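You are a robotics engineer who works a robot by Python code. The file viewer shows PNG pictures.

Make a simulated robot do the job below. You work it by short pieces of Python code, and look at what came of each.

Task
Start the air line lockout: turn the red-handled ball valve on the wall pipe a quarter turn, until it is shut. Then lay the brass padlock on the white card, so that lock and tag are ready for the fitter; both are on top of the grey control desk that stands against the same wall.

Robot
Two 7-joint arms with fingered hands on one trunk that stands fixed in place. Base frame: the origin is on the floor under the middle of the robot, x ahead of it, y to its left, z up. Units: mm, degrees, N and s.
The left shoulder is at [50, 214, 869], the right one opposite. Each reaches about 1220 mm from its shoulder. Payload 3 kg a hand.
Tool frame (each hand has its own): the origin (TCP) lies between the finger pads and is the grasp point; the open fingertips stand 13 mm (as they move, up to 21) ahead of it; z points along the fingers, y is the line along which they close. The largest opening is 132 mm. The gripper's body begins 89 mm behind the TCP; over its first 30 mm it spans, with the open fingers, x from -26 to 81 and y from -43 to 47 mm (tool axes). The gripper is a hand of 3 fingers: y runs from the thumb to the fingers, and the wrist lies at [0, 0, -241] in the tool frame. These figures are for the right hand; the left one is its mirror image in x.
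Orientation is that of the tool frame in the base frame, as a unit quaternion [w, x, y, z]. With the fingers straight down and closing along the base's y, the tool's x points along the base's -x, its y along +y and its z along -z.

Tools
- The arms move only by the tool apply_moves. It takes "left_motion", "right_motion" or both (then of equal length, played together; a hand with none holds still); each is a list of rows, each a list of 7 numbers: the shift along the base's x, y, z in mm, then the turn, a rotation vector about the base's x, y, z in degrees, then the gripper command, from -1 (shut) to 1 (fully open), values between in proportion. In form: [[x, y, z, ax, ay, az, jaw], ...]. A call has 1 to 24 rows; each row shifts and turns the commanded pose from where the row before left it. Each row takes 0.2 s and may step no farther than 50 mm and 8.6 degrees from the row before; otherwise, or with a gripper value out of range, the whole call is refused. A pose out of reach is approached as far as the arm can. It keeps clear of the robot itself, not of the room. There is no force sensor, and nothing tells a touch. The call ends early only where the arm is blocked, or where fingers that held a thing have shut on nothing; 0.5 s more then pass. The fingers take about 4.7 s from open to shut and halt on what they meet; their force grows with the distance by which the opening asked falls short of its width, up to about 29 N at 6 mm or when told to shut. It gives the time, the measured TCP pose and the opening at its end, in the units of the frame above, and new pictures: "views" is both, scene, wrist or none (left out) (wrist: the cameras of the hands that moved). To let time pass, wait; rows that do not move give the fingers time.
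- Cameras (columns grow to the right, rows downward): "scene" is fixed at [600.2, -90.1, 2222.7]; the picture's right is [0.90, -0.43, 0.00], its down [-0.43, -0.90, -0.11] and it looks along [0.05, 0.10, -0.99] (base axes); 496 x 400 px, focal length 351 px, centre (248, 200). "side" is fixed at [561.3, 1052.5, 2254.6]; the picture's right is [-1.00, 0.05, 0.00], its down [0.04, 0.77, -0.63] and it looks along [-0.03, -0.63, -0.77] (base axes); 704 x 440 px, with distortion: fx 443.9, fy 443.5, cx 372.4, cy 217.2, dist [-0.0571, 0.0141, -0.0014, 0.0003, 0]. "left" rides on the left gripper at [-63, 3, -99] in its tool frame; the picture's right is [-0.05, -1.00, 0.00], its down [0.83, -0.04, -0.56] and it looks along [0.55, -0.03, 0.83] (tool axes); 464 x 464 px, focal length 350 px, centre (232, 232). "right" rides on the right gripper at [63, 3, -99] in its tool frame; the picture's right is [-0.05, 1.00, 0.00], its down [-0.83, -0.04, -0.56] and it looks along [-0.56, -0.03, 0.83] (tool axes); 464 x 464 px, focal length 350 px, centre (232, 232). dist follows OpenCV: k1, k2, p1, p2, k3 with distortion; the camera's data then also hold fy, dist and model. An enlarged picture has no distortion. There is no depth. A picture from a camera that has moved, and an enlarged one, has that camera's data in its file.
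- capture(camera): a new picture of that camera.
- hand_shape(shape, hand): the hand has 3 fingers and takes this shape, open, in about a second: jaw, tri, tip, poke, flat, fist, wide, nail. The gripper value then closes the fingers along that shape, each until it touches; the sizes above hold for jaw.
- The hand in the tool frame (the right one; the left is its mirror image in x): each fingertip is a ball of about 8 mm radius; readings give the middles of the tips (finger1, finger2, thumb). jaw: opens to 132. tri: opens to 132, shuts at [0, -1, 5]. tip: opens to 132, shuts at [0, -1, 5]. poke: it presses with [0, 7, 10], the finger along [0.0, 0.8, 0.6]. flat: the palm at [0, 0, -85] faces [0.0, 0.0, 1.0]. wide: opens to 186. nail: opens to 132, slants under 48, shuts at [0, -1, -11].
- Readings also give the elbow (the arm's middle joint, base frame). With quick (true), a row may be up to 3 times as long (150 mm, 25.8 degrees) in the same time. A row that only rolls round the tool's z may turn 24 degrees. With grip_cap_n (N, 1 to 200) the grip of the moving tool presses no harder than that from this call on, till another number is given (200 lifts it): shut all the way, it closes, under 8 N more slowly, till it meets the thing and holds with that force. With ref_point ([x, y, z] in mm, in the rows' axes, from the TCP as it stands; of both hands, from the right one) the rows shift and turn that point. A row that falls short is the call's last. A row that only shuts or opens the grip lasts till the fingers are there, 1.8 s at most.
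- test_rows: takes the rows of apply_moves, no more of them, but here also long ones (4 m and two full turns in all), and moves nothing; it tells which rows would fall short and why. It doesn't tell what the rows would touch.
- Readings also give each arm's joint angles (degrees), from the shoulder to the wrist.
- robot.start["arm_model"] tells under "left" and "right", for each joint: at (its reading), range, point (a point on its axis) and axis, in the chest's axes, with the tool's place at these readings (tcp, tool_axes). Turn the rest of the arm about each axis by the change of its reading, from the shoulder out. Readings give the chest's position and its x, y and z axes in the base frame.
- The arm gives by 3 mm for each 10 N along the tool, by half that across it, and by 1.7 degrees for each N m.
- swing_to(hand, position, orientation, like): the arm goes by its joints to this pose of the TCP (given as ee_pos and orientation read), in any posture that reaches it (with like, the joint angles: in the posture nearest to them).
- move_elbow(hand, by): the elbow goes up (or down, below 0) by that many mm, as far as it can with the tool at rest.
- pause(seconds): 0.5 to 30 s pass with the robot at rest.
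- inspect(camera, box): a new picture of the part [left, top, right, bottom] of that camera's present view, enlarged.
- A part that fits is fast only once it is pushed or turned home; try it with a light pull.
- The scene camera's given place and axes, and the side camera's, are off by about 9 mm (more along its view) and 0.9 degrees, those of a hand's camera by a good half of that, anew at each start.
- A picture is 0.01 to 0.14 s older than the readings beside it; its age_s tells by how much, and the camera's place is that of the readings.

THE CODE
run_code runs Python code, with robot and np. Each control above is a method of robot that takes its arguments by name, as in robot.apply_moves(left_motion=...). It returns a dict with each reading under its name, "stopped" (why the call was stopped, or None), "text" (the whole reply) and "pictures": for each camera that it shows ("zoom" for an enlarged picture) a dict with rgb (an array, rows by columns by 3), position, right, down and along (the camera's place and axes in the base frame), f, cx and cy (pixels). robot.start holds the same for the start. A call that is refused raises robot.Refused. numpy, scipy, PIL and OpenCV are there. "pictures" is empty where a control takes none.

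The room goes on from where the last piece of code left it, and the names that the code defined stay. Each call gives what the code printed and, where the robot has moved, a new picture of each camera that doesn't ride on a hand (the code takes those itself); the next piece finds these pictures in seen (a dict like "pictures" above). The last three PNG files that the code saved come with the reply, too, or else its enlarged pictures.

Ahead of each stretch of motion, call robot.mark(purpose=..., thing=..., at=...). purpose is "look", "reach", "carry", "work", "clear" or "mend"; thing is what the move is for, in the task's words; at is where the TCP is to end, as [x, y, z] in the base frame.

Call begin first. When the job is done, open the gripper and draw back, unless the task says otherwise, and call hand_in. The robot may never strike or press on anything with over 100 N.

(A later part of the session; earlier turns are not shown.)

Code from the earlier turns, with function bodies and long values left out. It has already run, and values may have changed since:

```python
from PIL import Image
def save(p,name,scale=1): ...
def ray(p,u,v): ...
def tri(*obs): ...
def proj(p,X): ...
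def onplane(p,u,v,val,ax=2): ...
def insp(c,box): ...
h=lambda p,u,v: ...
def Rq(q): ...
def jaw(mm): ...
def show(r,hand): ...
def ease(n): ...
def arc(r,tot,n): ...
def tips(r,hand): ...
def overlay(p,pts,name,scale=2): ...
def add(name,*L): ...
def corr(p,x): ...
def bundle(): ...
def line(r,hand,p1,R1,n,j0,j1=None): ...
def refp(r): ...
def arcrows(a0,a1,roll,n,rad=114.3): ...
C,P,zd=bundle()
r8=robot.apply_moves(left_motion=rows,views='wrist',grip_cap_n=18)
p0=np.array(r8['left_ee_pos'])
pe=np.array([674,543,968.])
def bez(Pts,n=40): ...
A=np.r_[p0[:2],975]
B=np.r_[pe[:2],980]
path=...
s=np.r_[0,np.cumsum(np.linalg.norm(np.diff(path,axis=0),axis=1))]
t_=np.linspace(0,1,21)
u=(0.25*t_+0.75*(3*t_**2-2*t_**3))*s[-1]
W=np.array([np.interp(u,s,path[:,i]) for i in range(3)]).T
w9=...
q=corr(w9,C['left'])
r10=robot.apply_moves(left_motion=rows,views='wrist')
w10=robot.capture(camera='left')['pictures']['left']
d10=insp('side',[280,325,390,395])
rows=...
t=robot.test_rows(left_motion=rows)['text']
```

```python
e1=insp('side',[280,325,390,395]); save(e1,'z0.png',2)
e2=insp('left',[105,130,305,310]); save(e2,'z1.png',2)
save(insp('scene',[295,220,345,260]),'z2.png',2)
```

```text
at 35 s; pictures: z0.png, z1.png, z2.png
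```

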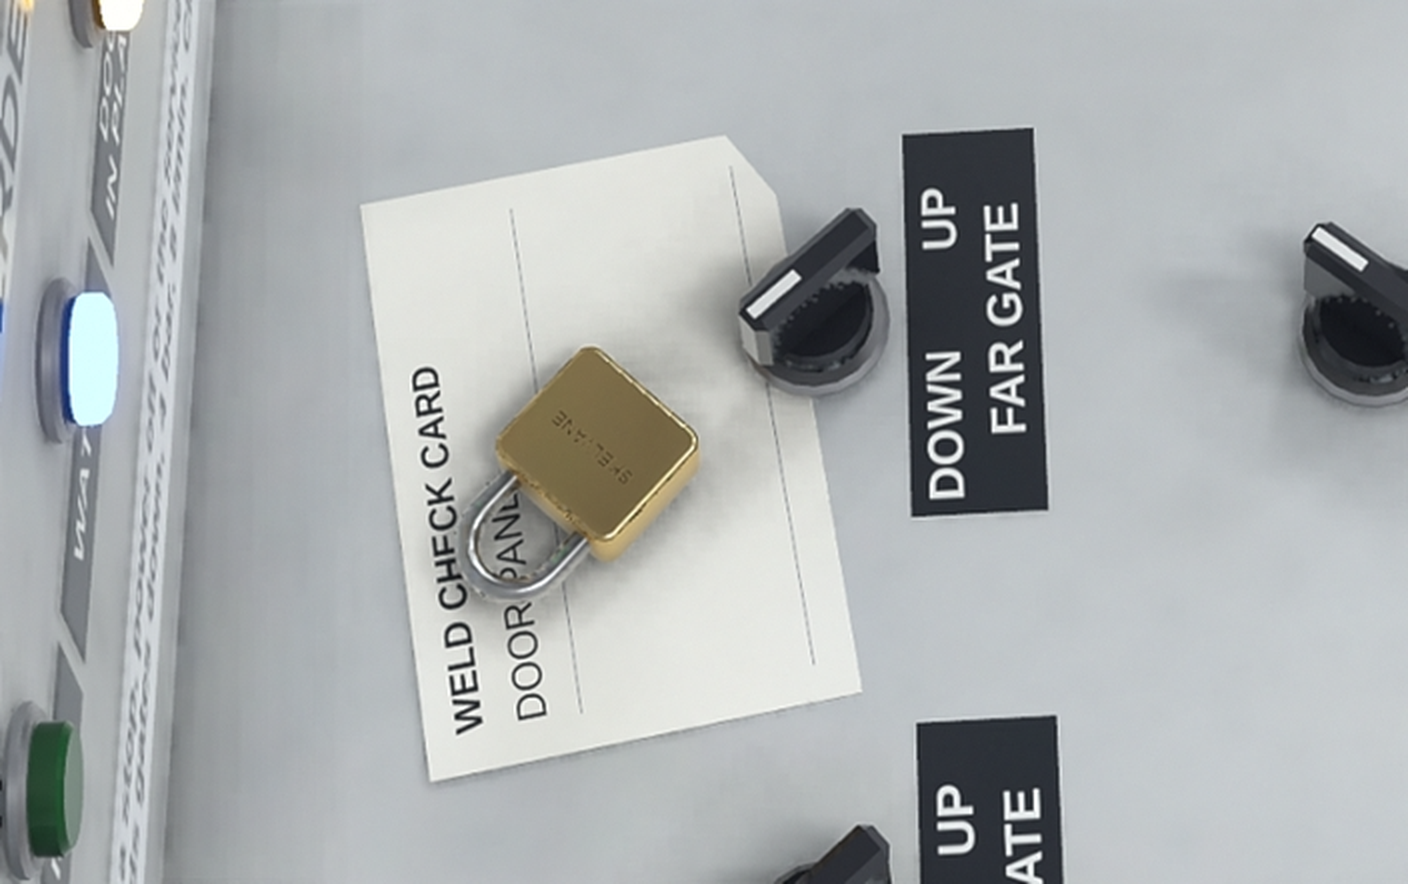

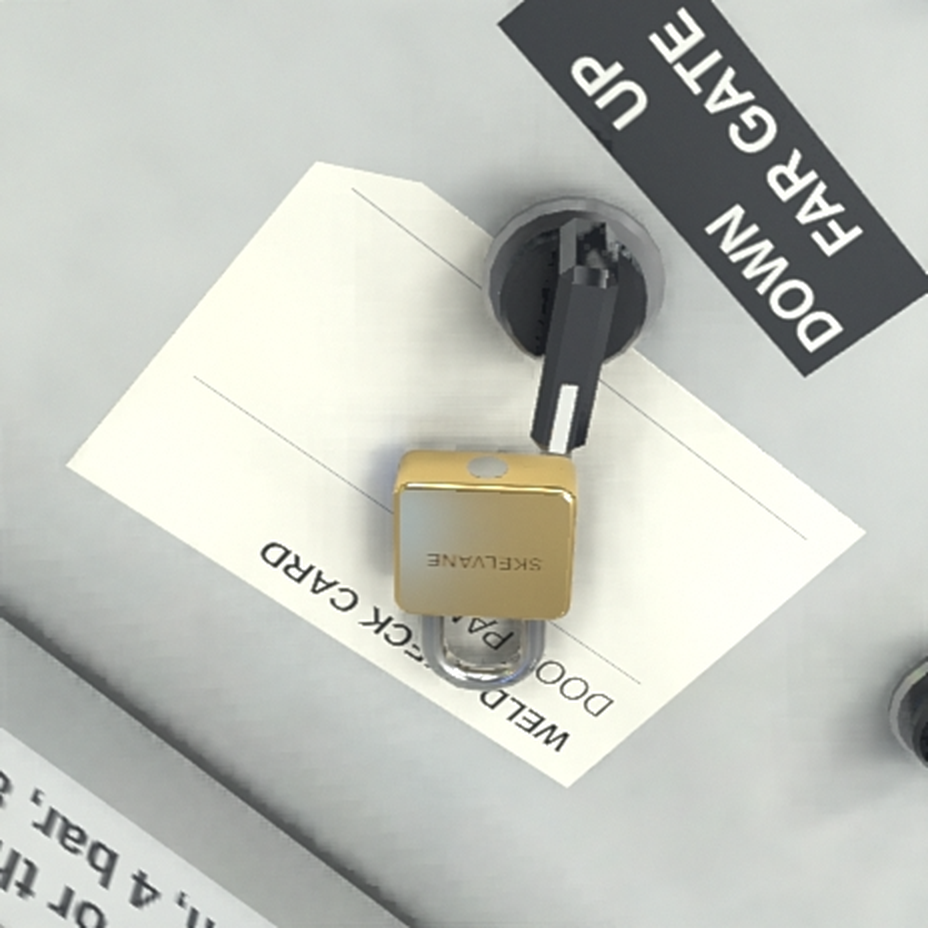

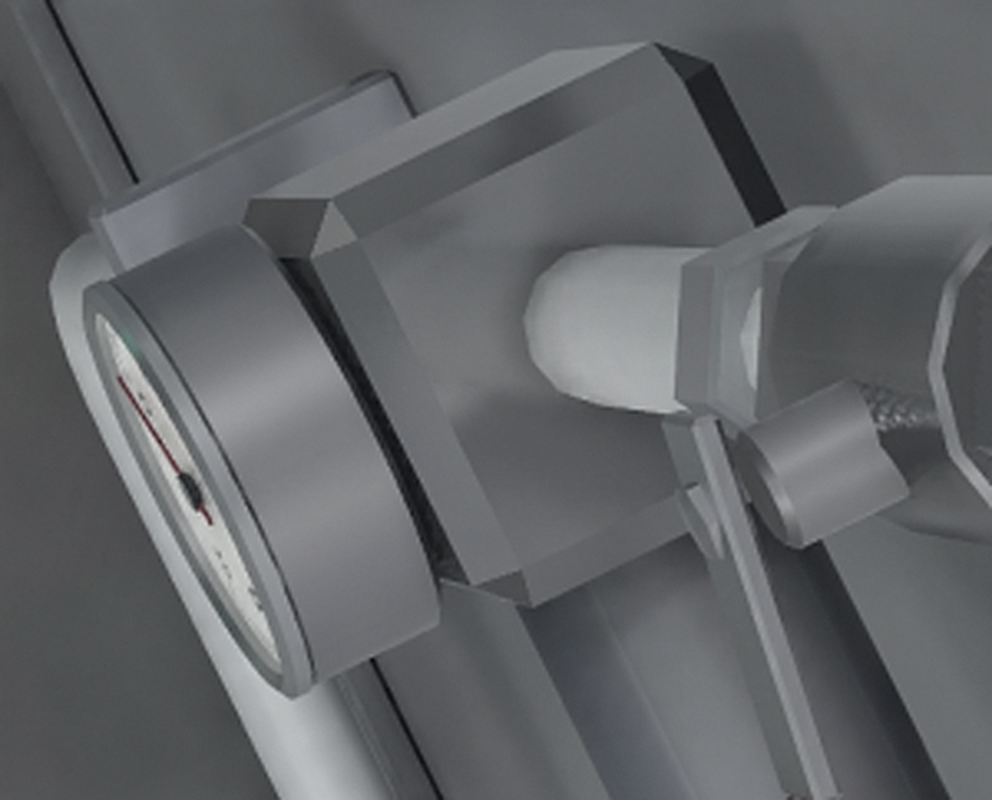

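Request:
hand_in()

```text
Handed in.
```

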